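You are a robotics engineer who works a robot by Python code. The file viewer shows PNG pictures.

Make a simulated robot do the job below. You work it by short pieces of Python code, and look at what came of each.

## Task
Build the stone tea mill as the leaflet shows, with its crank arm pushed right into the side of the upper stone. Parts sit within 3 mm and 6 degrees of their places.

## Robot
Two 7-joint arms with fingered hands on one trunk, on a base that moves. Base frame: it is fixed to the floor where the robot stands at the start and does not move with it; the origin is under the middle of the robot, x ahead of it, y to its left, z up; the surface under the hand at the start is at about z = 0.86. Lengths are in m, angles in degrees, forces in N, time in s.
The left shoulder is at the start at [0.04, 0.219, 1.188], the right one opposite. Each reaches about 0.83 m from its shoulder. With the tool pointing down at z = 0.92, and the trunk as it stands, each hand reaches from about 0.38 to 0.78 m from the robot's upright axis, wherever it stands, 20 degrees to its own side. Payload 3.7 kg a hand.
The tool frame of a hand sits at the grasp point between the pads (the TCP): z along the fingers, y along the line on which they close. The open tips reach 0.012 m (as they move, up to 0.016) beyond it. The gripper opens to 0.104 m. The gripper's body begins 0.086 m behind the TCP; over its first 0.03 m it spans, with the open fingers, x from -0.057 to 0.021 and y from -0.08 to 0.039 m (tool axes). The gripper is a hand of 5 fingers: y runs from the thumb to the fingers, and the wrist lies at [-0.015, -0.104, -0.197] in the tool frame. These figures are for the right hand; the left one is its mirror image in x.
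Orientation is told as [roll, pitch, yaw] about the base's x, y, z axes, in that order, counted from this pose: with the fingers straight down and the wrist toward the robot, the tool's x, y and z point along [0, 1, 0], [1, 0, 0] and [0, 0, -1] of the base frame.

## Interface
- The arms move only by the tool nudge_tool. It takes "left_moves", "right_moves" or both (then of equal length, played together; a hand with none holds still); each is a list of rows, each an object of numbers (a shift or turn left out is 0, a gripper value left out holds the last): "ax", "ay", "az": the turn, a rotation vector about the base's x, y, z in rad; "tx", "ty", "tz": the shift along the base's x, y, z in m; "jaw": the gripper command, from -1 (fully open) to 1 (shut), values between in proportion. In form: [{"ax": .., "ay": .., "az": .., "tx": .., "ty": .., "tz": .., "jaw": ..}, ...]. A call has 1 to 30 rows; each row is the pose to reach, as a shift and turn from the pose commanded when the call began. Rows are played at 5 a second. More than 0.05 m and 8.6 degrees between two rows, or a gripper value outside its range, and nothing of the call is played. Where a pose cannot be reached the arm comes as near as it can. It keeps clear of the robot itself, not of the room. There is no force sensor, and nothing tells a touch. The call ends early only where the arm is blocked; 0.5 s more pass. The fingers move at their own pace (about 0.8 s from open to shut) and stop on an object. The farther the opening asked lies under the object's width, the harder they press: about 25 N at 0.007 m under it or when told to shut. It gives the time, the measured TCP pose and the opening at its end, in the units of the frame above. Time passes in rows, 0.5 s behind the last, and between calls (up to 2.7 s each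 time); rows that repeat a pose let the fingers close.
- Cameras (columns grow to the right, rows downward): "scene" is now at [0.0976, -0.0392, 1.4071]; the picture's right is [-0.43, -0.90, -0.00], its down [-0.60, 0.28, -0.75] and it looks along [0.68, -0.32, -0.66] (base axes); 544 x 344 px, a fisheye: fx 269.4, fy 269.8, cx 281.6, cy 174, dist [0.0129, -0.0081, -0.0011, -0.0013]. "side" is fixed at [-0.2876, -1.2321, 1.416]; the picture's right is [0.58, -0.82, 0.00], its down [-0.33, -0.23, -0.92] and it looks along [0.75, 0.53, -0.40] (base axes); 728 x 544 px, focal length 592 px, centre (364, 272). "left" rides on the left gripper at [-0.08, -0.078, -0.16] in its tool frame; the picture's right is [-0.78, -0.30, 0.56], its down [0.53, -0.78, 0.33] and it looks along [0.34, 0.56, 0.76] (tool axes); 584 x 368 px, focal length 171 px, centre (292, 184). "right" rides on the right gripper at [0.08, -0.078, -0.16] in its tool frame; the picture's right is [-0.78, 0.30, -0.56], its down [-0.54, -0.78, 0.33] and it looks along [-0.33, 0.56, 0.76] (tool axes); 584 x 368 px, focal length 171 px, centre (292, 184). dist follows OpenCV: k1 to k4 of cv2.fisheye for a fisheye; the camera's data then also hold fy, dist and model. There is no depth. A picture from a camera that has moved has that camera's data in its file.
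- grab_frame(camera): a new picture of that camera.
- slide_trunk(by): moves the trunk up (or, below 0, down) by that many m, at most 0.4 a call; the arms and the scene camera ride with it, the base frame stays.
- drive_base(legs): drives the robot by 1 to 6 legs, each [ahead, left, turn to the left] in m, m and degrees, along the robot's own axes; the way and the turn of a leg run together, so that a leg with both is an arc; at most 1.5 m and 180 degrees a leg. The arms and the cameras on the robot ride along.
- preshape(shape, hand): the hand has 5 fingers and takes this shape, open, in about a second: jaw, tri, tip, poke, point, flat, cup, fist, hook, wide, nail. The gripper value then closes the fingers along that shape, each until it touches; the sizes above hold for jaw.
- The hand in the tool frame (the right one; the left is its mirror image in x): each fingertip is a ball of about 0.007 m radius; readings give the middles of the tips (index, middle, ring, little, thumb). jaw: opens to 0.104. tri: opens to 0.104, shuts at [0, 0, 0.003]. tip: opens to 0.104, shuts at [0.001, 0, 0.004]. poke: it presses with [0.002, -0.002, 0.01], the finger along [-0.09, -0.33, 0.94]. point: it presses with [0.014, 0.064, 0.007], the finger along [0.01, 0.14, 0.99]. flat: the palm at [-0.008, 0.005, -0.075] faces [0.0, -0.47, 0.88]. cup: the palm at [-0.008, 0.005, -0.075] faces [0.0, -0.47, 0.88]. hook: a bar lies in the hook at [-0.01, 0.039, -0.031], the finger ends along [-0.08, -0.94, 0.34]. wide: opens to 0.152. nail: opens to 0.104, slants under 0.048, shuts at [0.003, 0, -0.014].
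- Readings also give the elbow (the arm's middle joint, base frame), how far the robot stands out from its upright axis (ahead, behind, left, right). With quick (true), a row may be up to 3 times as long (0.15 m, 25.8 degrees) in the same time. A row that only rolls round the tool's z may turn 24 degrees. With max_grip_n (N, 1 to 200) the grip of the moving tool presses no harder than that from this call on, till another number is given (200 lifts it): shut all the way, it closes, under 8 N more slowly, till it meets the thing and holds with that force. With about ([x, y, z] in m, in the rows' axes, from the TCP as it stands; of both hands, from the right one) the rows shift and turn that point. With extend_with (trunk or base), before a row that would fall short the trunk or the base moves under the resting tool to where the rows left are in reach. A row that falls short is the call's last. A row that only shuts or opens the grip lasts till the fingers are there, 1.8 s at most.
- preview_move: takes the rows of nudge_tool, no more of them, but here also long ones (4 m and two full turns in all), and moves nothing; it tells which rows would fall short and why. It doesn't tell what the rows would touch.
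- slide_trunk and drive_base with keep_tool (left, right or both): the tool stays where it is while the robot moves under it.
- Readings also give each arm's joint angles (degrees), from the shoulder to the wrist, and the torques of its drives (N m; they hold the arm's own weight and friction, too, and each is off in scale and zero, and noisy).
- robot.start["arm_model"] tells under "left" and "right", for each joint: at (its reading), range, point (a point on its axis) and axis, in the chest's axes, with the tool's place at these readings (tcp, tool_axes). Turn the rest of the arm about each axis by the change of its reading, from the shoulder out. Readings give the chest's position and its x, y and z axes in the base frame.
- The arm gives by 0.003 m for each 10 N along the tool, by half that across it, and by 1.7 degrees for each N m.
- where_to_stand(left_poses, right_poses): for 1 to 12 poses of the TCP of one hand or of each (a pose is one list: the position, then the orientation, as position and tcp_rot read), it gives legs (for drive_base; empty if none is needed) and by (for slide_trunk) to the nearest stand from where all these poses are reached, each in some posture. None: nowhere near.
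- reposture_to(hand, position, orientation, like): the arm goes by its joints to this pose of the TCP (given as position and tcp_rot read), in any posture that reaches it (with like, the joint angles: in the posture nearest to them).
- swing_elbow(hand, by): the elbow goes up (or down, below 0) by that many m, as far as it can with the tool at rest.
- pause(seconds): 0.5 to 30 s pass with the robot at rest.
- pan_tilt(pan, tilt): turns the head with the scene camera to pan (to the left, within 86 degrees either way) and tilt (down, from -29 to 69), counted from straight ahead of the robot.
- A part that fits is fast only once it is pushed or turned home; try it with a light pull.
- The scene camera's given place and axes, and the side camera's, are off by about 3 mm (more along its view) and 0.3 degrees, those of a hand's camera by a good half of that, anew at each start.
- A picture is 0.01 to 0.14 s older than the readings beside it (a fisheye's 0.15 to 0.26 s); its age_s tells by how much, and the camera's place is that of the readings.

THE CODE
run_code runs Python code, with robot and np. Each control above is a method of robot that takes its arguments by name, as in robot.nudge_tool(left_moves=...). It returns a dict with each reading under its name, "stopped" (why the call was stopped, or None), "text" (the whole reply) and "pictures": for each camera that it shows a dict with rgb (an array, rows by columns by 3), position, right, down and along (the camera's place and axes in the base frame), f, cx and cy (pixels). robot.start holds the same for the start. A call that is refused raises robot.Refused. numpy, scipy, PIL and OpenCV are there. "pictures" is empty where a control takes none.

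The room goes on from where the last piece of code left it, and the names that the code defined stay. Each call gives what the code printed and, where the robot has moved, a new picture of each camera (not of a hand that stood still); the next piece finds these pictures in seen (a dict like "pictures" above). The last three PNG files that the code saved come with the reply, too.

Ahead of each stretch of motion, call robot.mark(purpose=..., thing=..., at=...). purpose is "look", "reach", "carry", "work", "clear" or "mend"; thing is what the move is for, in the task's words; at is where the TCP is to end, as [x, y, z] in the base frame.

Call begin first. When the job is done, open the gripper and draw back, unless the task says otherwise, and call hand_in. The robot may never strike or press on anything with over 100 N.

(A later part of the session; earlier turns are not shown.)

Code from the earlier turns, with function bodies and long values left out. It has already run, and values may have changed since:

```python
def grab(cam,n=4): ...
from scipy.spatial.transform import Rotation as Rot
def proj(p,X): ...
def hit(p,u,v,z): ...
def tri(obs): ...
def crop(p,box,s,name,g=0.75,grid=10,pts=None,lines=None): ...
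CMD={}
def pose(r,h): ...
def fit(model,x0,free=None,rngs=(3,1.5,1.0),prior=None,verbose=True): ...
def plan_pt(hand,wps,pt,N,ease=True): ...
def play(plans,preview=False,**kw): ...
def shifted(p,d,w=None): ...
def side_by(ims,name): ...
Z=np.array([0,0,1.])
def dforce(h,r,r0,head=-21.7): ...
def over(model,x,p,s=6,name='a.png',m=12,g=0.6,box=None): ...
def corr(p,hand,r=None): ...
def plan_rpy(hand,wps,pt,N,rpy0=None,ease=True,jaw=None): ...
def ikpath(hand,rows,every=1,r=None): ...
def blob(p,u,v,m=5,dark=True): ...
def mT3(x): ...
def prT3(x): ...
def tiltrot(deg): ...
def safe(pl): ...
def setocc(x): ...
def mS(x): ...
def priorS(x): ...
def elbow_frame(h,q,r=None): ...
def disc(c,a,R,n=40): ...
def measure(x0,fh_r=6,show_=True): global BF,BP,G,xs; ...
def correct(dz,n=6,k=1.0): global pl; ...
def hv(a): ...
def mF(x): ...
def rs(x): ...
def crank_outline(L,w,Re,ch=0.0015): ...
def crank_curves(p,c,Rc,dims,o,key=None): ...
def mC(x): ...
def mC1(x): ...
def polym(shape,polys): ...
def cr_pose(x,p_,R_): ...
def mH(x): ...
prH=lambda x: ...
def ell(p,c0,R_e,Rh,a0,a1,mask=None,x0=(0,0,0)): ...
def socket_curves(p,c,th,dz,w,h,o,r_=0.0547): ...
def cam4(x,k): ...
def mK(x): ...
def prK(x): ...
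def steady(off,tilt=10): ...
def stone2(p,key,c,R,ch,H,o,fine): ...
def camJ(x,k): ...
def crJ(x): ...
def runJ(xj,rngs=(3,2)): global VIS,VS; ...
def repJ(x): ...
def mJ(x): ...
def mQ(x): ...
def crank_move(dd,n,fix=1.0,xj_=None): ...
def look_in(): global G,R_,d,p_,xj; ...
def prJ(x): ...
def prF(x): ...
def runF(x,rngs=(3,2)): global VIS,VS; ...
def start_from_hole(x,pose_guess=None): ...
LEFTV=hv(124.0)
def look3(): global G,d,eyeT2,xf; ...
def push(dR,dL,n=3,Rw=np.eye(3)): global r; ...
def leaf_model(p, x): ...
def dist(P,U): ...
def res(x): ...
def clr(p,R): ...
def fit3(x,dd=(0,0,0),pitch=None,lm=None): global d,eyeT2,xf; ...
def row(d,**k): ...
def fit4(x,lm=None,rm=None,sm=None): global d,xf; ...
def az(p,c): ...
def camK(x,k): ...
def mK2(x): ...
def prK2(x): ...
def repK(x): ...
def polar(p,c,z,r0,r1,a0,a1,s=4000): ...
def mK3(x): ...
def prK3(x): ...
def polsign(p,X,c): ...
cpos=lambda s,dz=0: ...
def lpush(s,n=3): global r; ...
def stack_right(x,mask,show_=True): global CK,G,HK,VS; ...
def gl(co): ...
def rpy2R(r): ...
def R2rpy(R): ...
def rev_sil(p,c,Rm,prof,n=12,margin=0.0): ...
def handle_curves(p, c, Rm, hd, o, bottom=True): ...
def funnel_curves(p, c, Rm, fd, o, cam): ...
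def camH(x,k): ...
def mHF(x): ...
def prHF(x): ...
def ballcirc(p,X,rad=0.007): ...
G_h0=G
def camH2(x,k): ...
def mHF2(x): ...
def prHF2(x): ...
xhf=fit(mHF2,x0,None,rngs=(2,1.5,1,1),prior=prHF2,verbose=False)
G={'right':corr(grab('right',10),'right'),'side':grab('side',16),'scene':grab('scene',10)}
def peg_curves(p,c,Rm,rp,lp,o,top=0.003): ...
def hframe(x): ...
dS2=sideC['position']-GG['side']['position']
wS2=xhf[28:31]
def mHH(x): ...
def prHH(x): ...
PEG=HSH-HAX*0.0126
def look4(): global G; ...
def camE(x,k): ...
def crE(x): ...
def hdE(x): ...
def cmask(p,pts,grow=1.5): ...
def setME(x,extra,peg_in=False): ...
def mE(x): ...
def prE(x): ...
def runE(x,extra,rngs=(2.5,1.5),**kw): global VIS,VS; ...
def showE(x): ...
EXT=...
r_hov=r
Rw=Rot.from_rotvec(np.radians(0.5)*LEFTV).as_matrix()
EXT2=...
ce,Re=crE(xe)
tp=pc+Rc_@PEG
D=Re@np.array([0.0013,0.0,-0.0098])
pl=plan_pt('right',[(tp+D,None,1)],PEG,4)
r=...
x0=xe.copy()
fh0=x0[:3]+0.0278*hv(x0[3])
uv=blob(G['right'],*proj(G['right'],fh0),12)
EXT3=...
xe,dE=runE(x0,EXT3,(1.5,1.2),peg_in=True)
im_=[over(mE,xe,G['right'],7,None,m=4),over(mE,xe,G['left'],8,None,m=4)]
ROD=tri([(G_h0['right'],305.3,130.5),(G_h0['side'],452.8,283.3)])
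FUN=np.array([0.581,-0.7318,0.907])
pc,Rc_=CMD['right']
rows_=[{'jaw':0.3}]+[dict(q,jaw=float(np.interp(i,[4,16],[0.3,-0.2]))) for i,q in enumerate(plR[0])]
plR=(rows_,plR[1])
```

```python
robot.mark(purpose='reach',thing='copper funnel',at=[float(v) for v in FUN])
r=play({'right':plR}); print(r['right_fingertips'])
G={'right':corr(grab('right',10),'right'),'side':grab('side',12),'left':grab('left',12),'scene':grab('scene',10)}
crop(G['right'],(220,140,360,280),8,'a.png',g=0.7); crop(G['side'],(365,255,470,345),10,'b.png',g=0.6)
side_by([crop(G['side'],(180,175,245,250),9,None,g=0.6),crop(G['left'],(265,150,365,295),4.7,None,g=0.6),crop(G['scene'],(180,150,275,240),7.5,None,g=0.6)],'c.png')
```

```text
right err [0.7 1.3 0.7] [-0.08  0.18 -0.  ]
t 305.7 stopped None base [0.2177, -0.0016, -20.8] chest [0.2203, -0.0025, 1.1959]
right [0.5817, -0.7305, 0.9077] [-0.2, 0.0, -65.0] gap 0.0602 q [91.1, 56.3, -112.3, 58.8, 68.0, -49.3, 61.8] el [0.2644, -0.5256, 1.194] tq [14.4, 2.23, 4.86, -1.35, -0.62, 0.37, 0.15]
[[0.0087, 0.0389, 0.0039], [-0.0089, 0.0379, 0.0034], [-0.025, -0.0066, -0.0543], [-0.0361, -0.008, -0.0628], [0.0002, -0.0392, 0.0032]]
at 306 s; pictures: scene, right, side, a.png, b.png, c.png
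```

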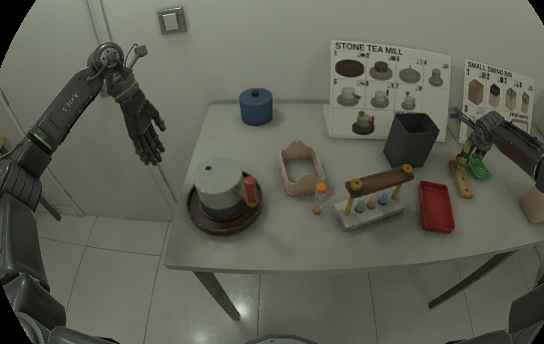

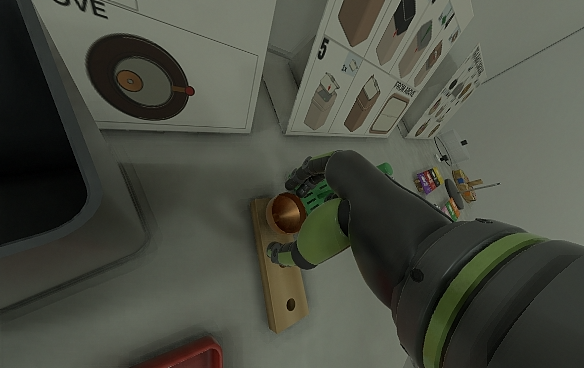

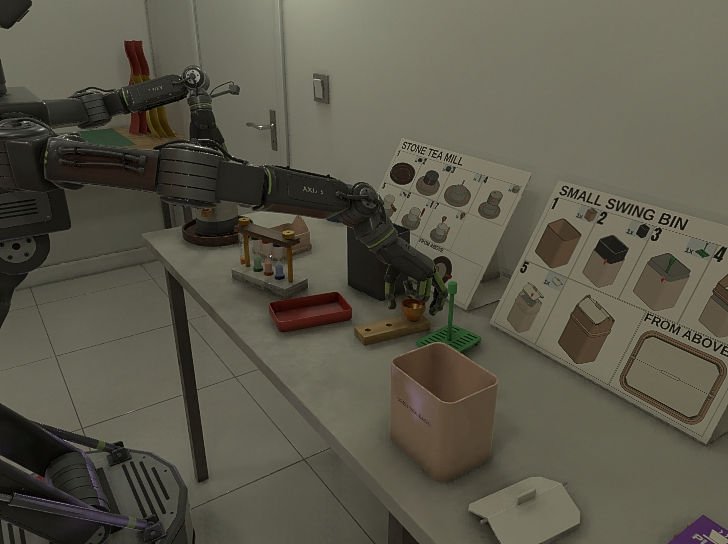

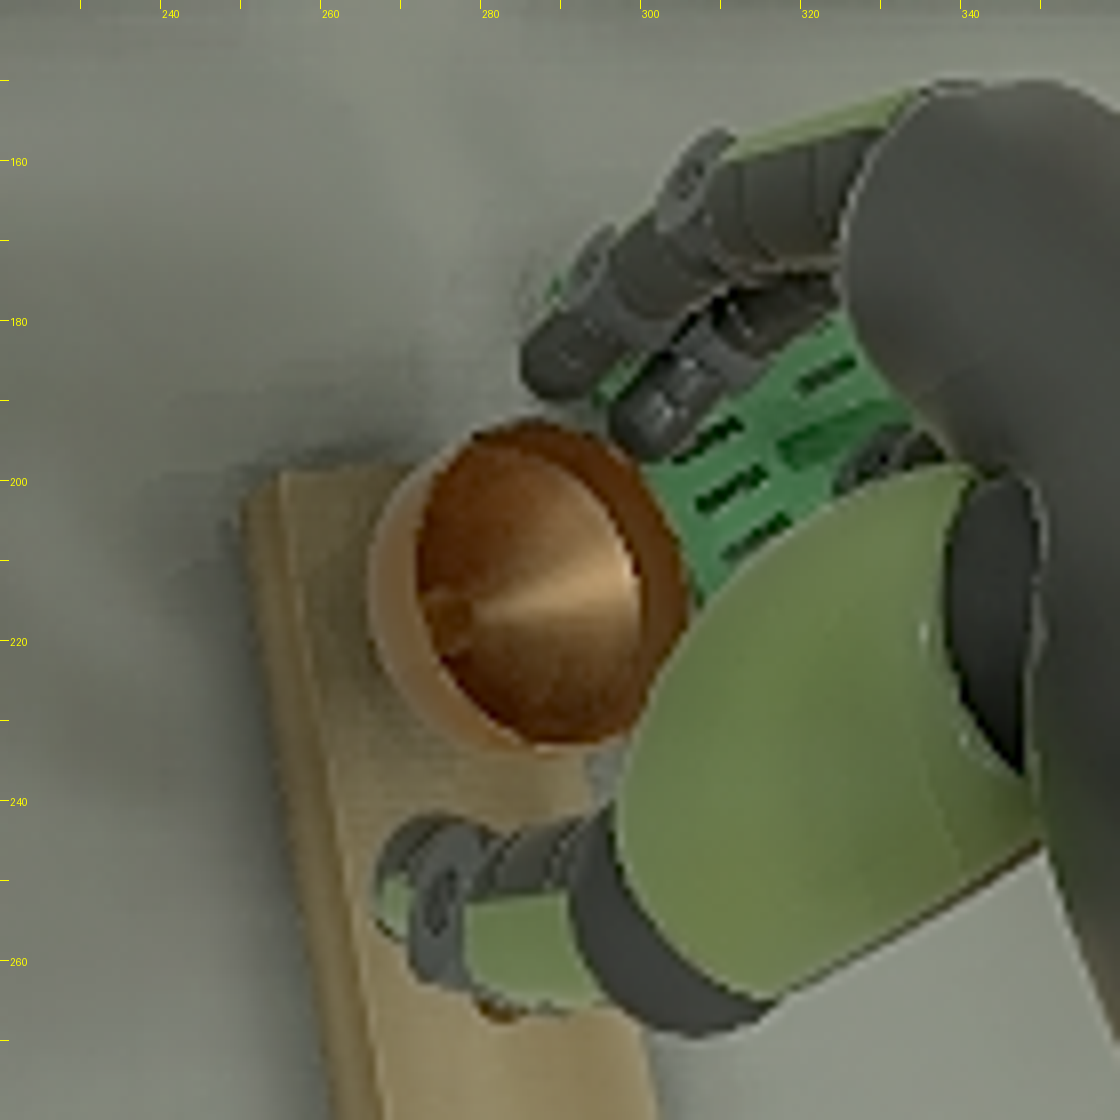

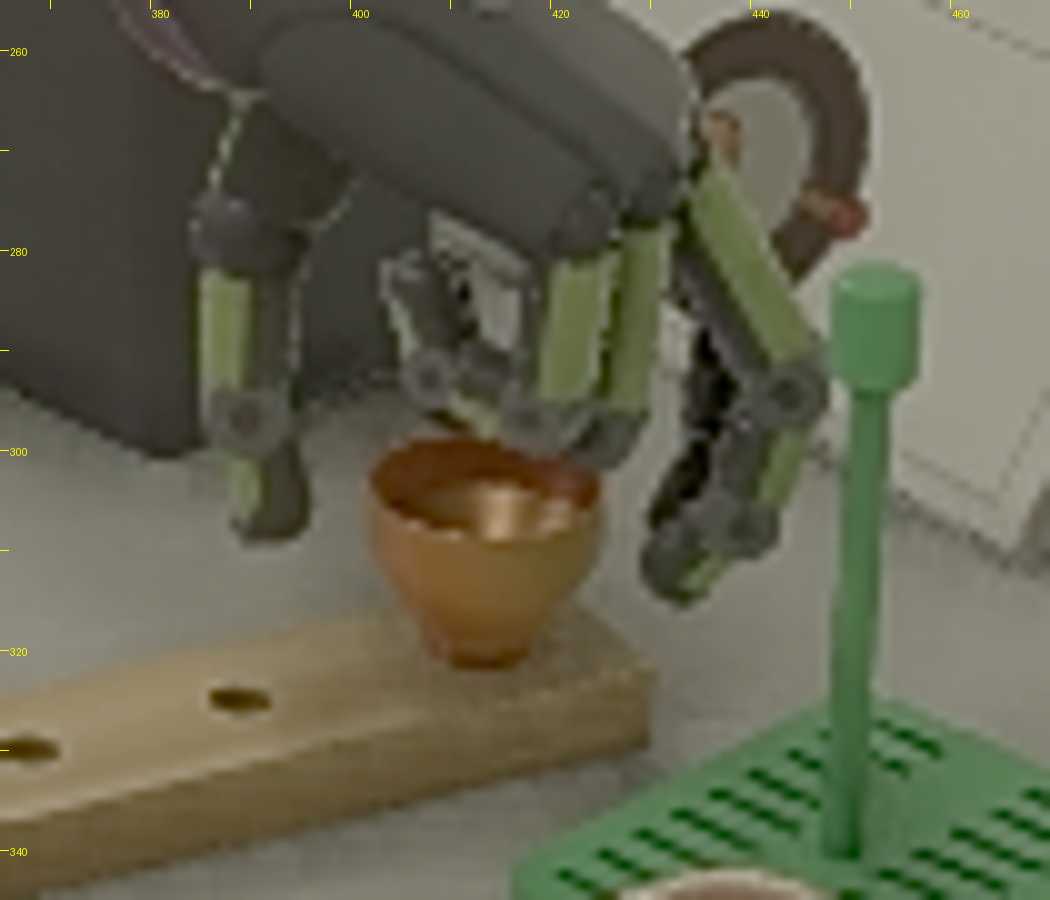

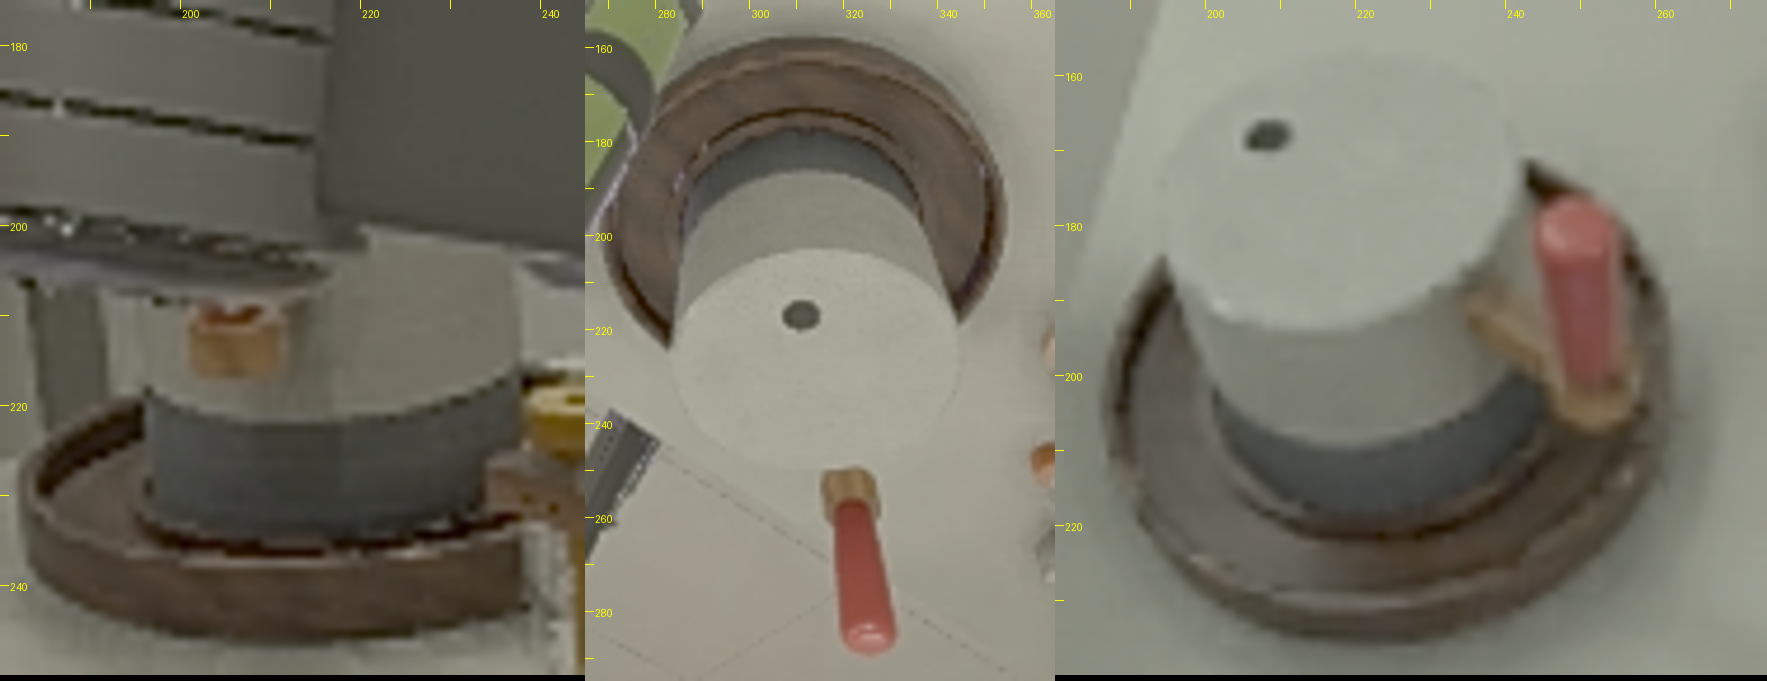

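```python
FD=xhf[8:13].copy(); G_f0=G; p_,R_=pose(r,'right')
MF=polym((368,584),[[(305,215),(320,205),(320,250),(295,250),(298,230)]])
MFS=polym((544,728),[[(405,280),(432,280),(432,304),(420,303.5),(405,298)]])
def mFH(x):
    c,Rm=hframe(x); ps_=shifted(G['side'],dS2+x[5:8],wS2)
    return funnel_curves(G['right'],c,Rm,FD,dict(thr=2,mask=MF),'right')+funnel_curves(ps_,c,Rm,FD,dict(thr=2,mask=MFS),'side')
def prFH(x): return np.r_[x[5:8]/0.0015,x[3:5]/0.002]
xfn=fit(mFH,np.r_[0.5812,-0.7325,0.878,0,0,0,0,0],None,rngs=(2.5,1.5,1,1),prior=prFH,verbose=False); print(xfn.round(4))
c,Rm=hframe(xfn); FC_T=(c-p_)@R_; print('collar in tool',FC_T.round(4),'band mid',((c+Rm[:,2]*(FD[0]-FD[2]/2)-p_)@R_).round(4))
side_by([over(mFH,xfn,G['right'],16,None,m=6),over(mFH,xfn,G['side'],20,None,m=6)],'a.png')
```

```text
[ 0.5821 -0.732   0.8783 -0.0001 -0.     -0.      0.0004  0.0012]
collar in tool [-0.0001  0.0015  0.0294] band mid [-0.0002  0.0015  0.0031]
at 306 s; pictures: a.png
```

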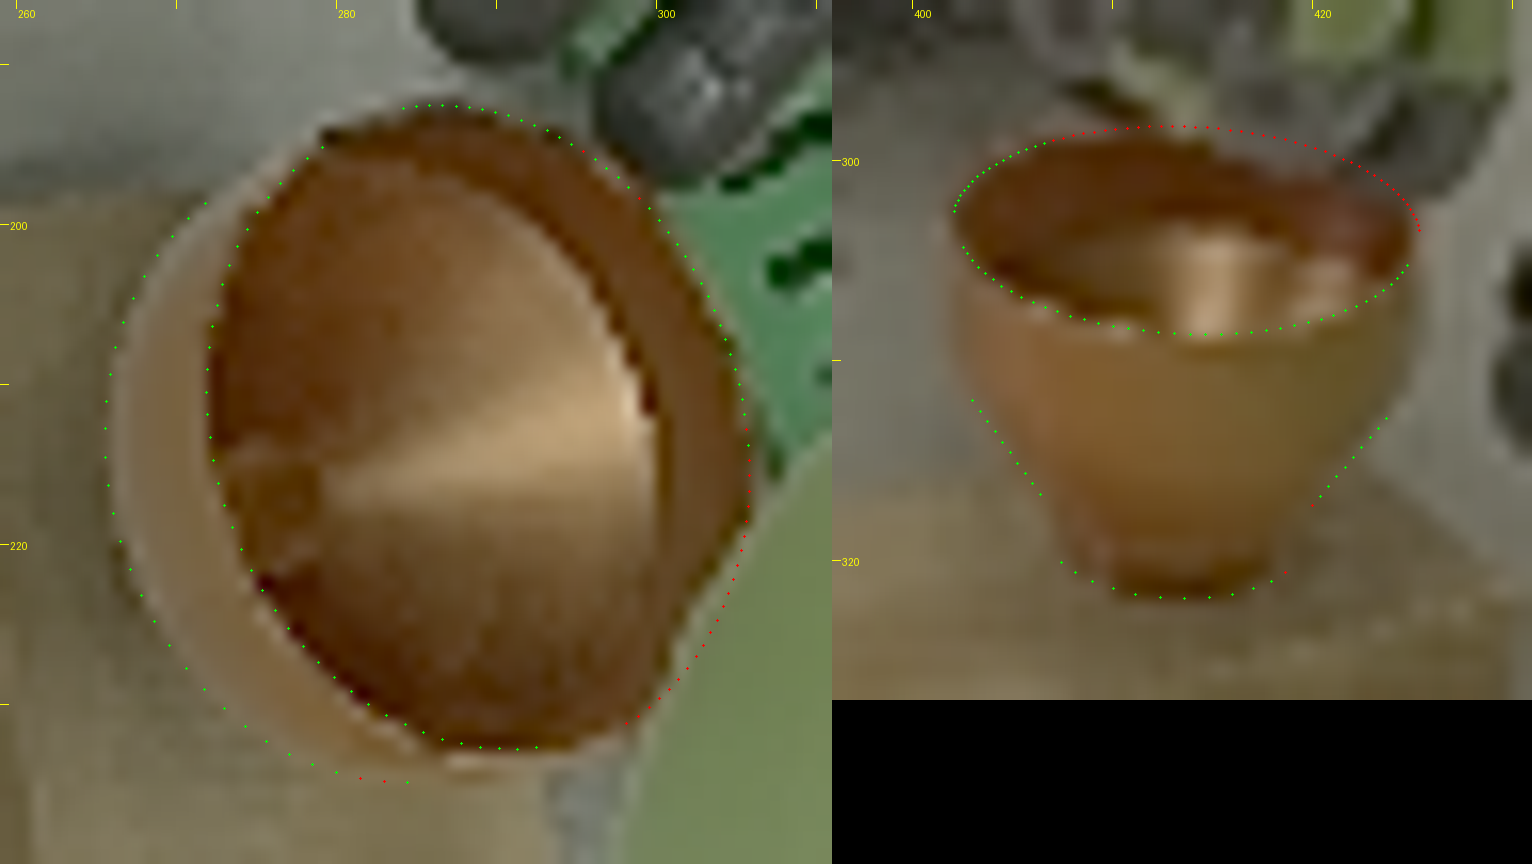

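```python
pc,Rc_=CMD['right']; D=Rc_@np.array([0,0.0012,0])
rows_=[row(D,jaw=-0.05),row(D,jaw=1.0),row(D,jaw=1.0)]+[row(D+Z*z,jaw=1.0) for z in (0.005,0.014,0.028,0.045)]
pl=(rows_,(pc+D+Z*0.045,Rc_))
robot.mark(purpose='carry',thing='copper funnel',at=[0.7408,-0.0272,1.003])
if safe({'right':pl}): r=play({'right':pl},max_grip_n=6)
print(r['right_fingertips'])
G={'right':corr(grab('right',10),'right'),'side':grab('side',16),'scene':grab('scene',10)}
crop(G['right'],(220,140,360,280),8,'a.png',g=0.7); crop(G['side'],(365,245,470,345),10,'b.png',g=0.6)
```

```text
every row is in reach | mismatch 0.0017
right err [-1.3 -1.1  0.2] [-0.08  0.18 -0.  ]
t 308.2 stopped None base [0.2177, -0.0016, -20.8] chest [0.2194, -0.0027, 1.2001]
right [0.5802, -0.734, 0.9522] [-0.2, 0.0, -65.0] gap 0.0378 q [95.7, 57.6, -110.8, 60.3, 68.9, -54.3, 58.6] el [0.2584, -0.5243, 1.2132] tq [13.7, 0.18, 5.42, -1.49, -0.52, 0.6, 0.09]
[[0.0085, 0.0266, 0.004], [-0.0088, 0.0249, 0.004], [-0.0248, -0.007, -0.0658], [-0.036, -0.0069, -0.0687], [0.0, -0.0279, 0.003]]
at 308 s; pictures: scene, right, side, a.png, b.png
```

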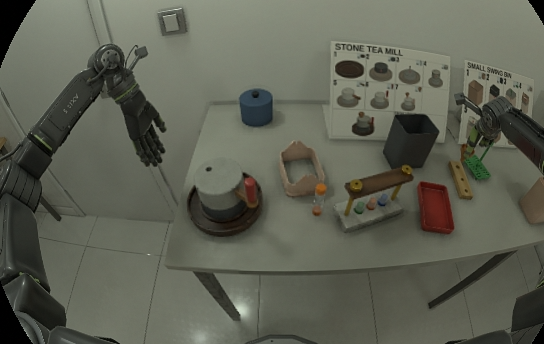

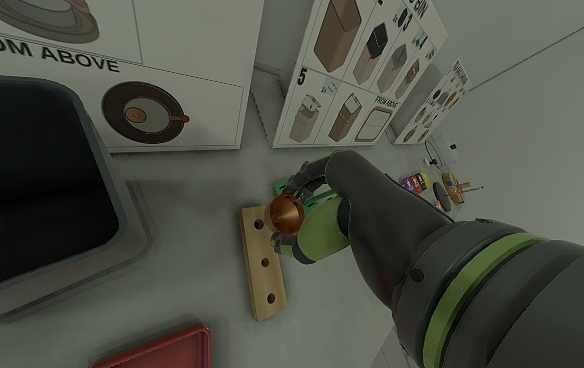

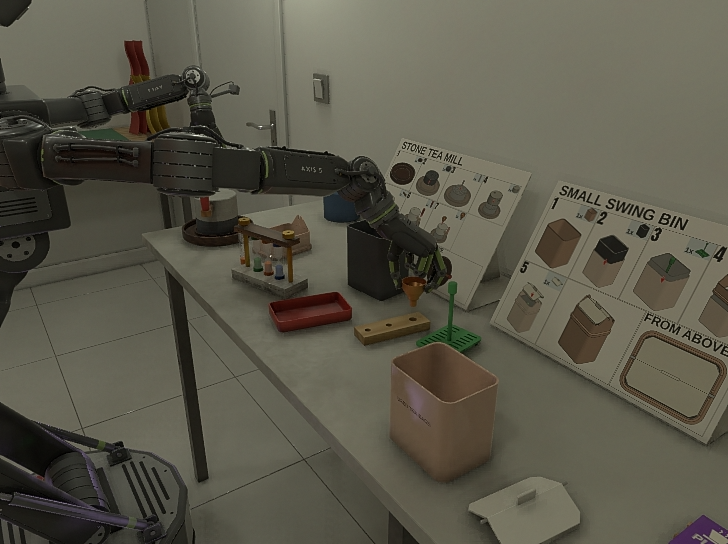

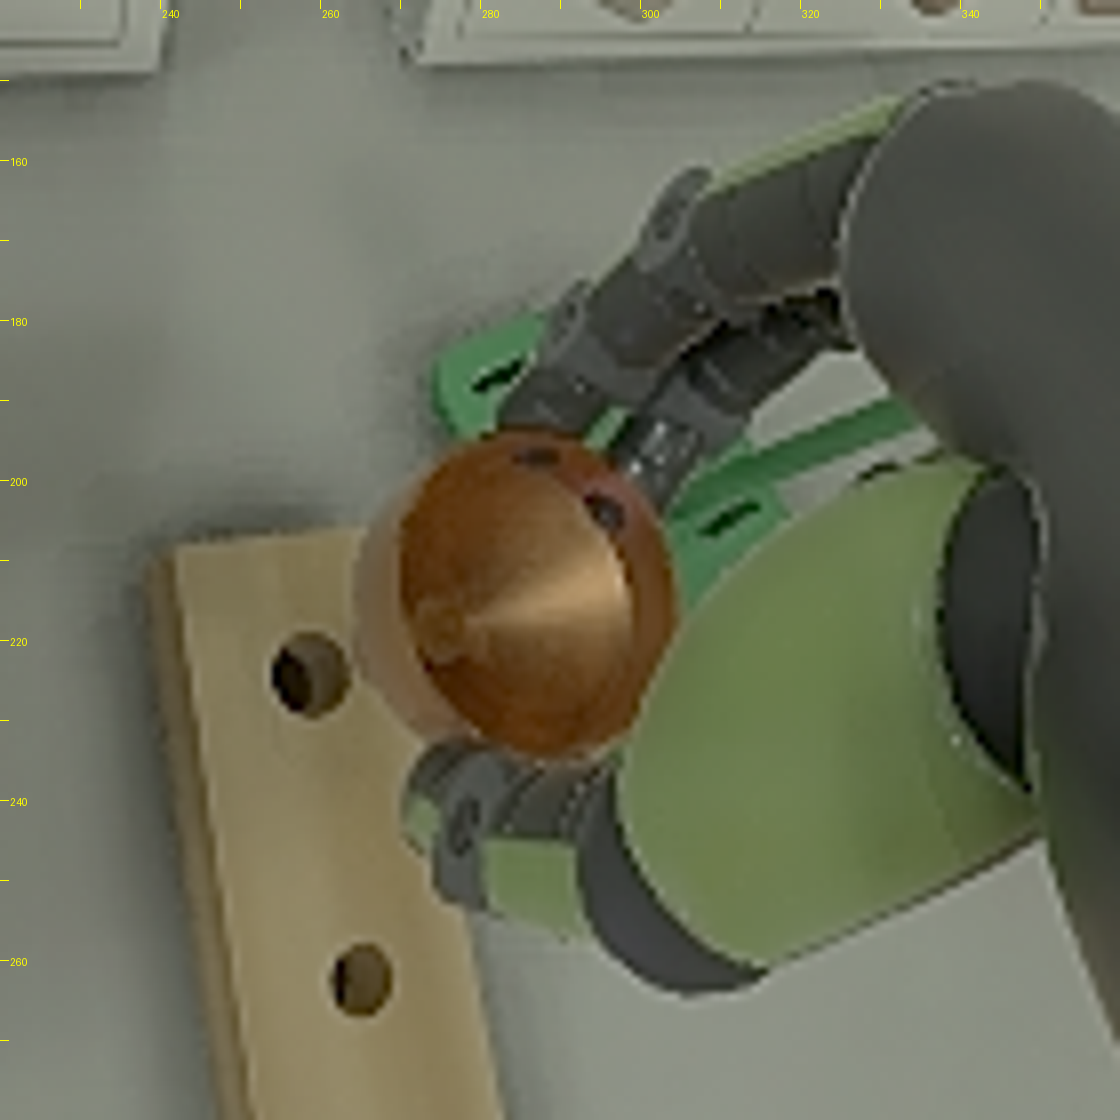

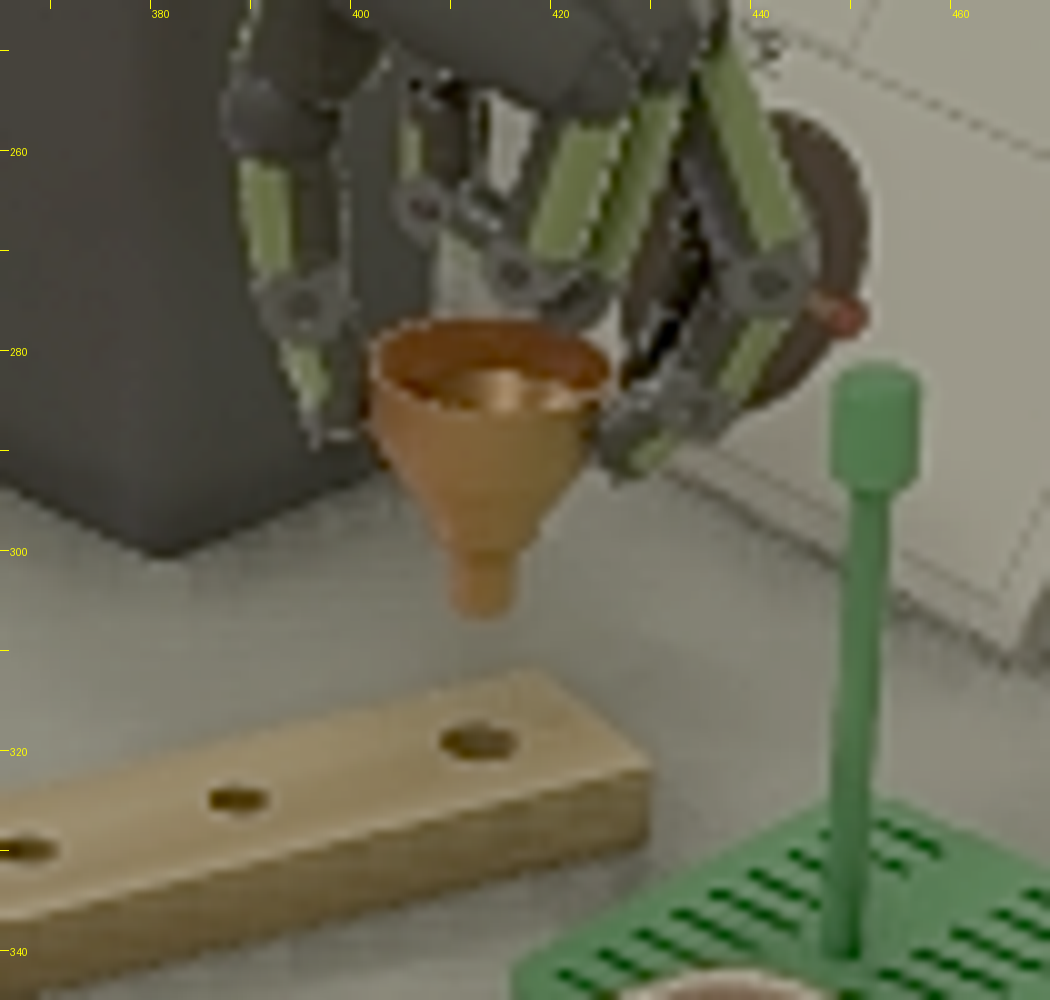

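```python
G_f1=G; p_,R_=pose(r,'right')
MF=polym((368,584),[[(304,216),(320,205),(320,250),(295,250),(298,230)],[(268,231),(280,231),(288,238),(268,240)]])
MFS=polym((544,728),[[(390,270),(403,270),(403,291),(390,291)],[(423.5,283),(440,283),(440,297),(423,297)]])
def mFH2(x):
    c,Rm=hframe(x); ps_=shifted(G['side'],dS2+x[5:8],wS2); fd=[FD[0],FD[1],FD[2],x[10],x[11]]
    return funnel_curves(G['right'],c,Rm,fd,dict(thr=2,mask=MF),'right')+funnel_curves(ps_,c,Rm,fd,dict(thr=2,mask=MFS),'side')[:4]+peg_curves(ps_,c,Rm,x[8],x[9],dict(thr=2),0.004)
def prFH2(x): return np.r_[(x[5:8]-[0,0.0004,0.0012])/0.0008,x[3:5]/0.05,(x[11]-0.005)/0.001]
xfn=fit(mFH2,np.r_[0.5822,-0.732,0.9225,0,0,0,0.0004,0.0012,0.0062,0.0135,0.0105,0.005],None,rngs=(2.5,1.5,1,1),prior=prFH2,verbose=False); print(xfn.round(4),np.degrees(xfn[3:5]))
c,Rm=hframe(xfn); FSH=(c-p_)@R_; FAX=Rm[:,2]@R_; print('collar in tool',FSH.round(4),'axis',FAX.round(3))
side_by([over(mFH2,xfn,G['right'],16,None,m=6),over(mFH2,xfn,G['side'],20,None,m=6)],'a.png')
```

```text
[ 0.5816 -0.7322  0.9251 -0.005   0.028   0.0008  0.0002  0.0021  0.0063  0.0167  0.0124  0.005 ] [-0.2863  1.6047]
collar in tool [ 0.0021 -0.0011  0.0271] axis [ 0.024  0.007 -1.   ]
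at 308 s; pictures: a.png
```

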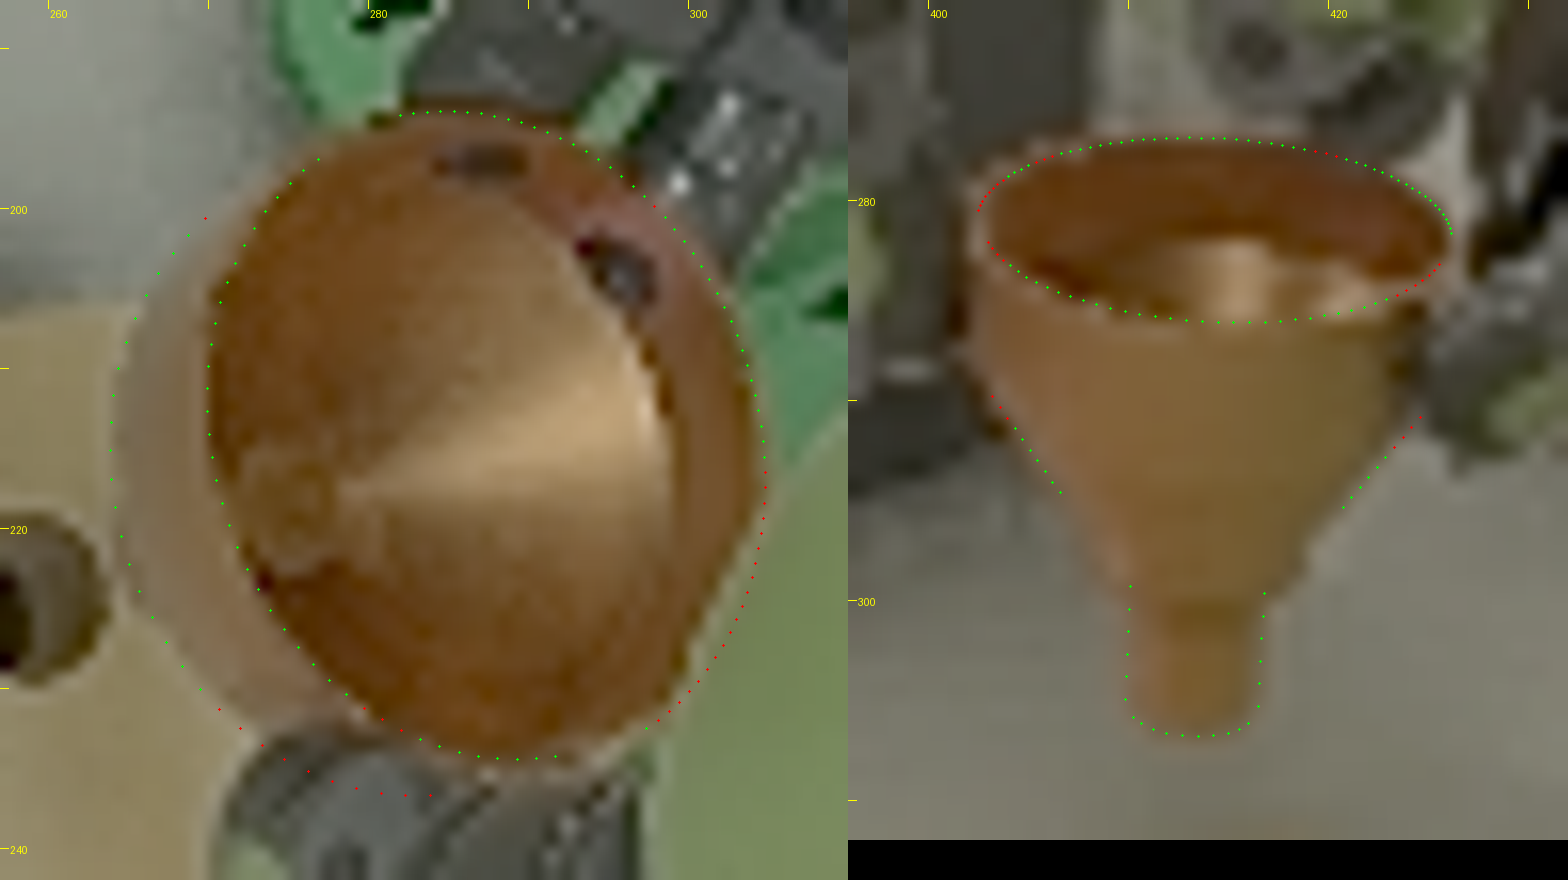

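```python
FSH=np.array([0.0016,-0.0006,0.028]); FAX=np.array([0.015,0.004,-1.0]); FAX/=np.linalg.norm(FAX); LS=0.0167; SP=FSH-FAX*LS
FEED=xe[:3]+0.0278*hv(xe[3]); print(FEED)
Rt_=rpy2R([0,0,-15]); w_=np.cross(Rt_@FAX,Z); Rt_=Rot.from_rotvec(w_).as_matrix()@Rt_; a_end=R2rpy(Rt_); print(a_end)
plR=plan_rpy('right',[([0.583,-0.715,0.975],[0,0,-65],0.075),([0.595,-0.56,1.04],[0,0,-58],0.17),([0.675,-0.32,1.04],[0,0,-38],0.25),([0.735,-0.075,1.02],a_end+[0,0,-3],0.25),(FEED+Z*0.012+[-0.001,0,0],a_end,0.075)],SP,25,jaw=1.0)
ikpath('right',plR[0],2); print(safe({'right':plR}))
```

```text
[ 0.7409 -0.0276  0.9735]
[  0.8593  -0.2291 -15.0017]
right N 25 max step 0.04 3.1
0 [ 0.582 -0.732  0.969] [  0.   0. -65.] [  97.   57. -110.   59.   70.  -55.   57.] 0.0 el [ 0.261 -0.524  1.217] cam [ 0.621 -0.627  1.129]
2 [ 0.582 -0.714  1.023] [  0.   0. -65.] [ 104.   59. -110.   65.   69.  -63.   57.] 0.0 el [ 0.249 -0.525  1.238] cam [ 0.622 -0.61   1.183]
4 [ 0.585 -0.661  1.06 ] [  0.   0. -63.] [ 110.   61. -109.   77.   67.  -71.   63.] 0.0 el [ 0.235 -0.526  1.254] cam [ 0.621 -0.555  1.22 ]
6 [ 0.592 -0.585  1.083] [  0.   0. -59.] [ 114.   60. -108.   91.   67.  -78.   70.] 0.0 el [ 0.233 -0.524  1.265] cam [ 0.621 -0.477  1.243]
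8 [ 0.603 -0.518  1.085] [  0.   0. -55.] [ 114.   57. -108.   99.   67.  -81.   77.] 0.0 el [ 0.248 -0.519  1.273] cam [ 0.624 -0.408  1.245]
10 [ 0.626 -0.45   1.085] [  0.   0. -50.] [ 114.   51. -106.  103.   68.  -82.   82.] 0.0 el [ 0.282 -0.506  1.283] cam [ 0.636 -0.339  1.245]
12 [ 0.654 -0.383  1.085] [  0.   0. -43.] [ 113.   42. -105.  103.   70.  -82.   85.] 0.0 el [ 0.323 -0.485  1.293] cam [ 0.652 -0.271  1.245]
14 [ 0.677 -0.314  1.085] [  0.  -0. -37.] [ 112.   33. -103.  101.   70.  -82.   87.] 0.0 el [ 0.364 -0.455  1.299] cam [ 0.663 -0.204  1.245]
16 [ 0.697 -0.242  1.083] [  0.  -0. -31.] [ 110.   23. -101.   98.   71.  -81.   88.] 0.0 el [ 0.403 -0.418  1.303] cam [ 0.672 -0.134  1.243]
18 [ 0.716 -0.169  1.078] [  1.  -0. -25.] [ 109.   13. -100.   93.   71.  -79.   87.] 0.0 el [ 0.437 -0.372  1.3  ] cam [ 0.679 -0.064  1.238]
20 [ 0.731 -0.103  1.069] [  1.  -0. -20.] [108.   4. -99.  86.  71. -77.  86.] 0.0 el [ 0.461 -0.325  1.295] cam [ 0.683 -0.003  1.23 ]
22 [ 0.738 -0.051  1.051] [  1.  -0. -16.] [ 106.   -4. -100.   81.   70.  -76.   86.] 0.0 el [ 0.477 -0.286  1.282] cam [0.684 0.045 1.212]
24 [ 0.74 -0.03  1.03] [  1.  -0. -15.] [ 104.   -8. -101.   78.   69.  -74.   87.] 0.0 el [ 0.483 -0.268  1.272] cam [0.684 0.066 1.191]
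every row is in reach | mismatch 0.0013
True
at 308 s; pictures: scene, side
```

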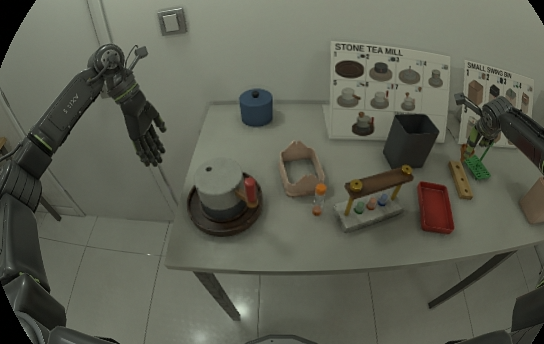

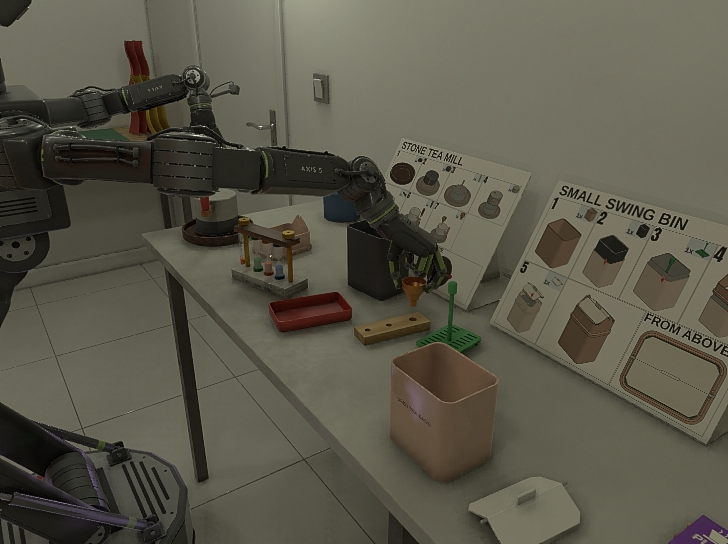

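```python
r=play({'right':plR}); print(r['right_fingertips'])
def look5():
    global G
    G={'right':corr(grab('right',10),'right'),'side':grab('side',12),'left':grab('left',12),'scene':grab('scene',10)}
    crop(G['right'],(205,165,345,305),8,'a.png',g=0.65)
    side_by([crop(G['side'],(185,155,250,225),11,None,g=0.6),crop(G['left'],(275,190,355,290),7.7,None,g=0.6)],'b.png'); crop(G['scene'],(180,130,280,230),8,'c.png',g=0.6)
look5()
```

```text
right err [ 0.3 -0.5  1.9] [-0.37  0.02  0.1 ]
t 314.2 stopped None base [0.2177, -0.0016, -20.8] chest [0.2218, 0.0005, 1.194]
right [0.7401, -0.0302, 1.0321] [0.5, -0.3, -14.9] gap 0.0384 q [97.7, -6.7, -92.2, 79.1, 61.1, -81.9, 83.1] el [0.4903, -0.2771, 1.2382] tq [14.71, 3.55, 6.05, -0.52, -0.83, 0.22, 0.12]
[[0.0085, 0.0266, 0.004], [-0.0088, 0.0249, 0.004], [-0.0248, -0.0044, -0.0647], [-0.0371, -0.0054, -0.0702], [0.0, -0.0279, 0.003]]
at 314 s; pictures: scene, right, side, a.png, b.png, c.png
```

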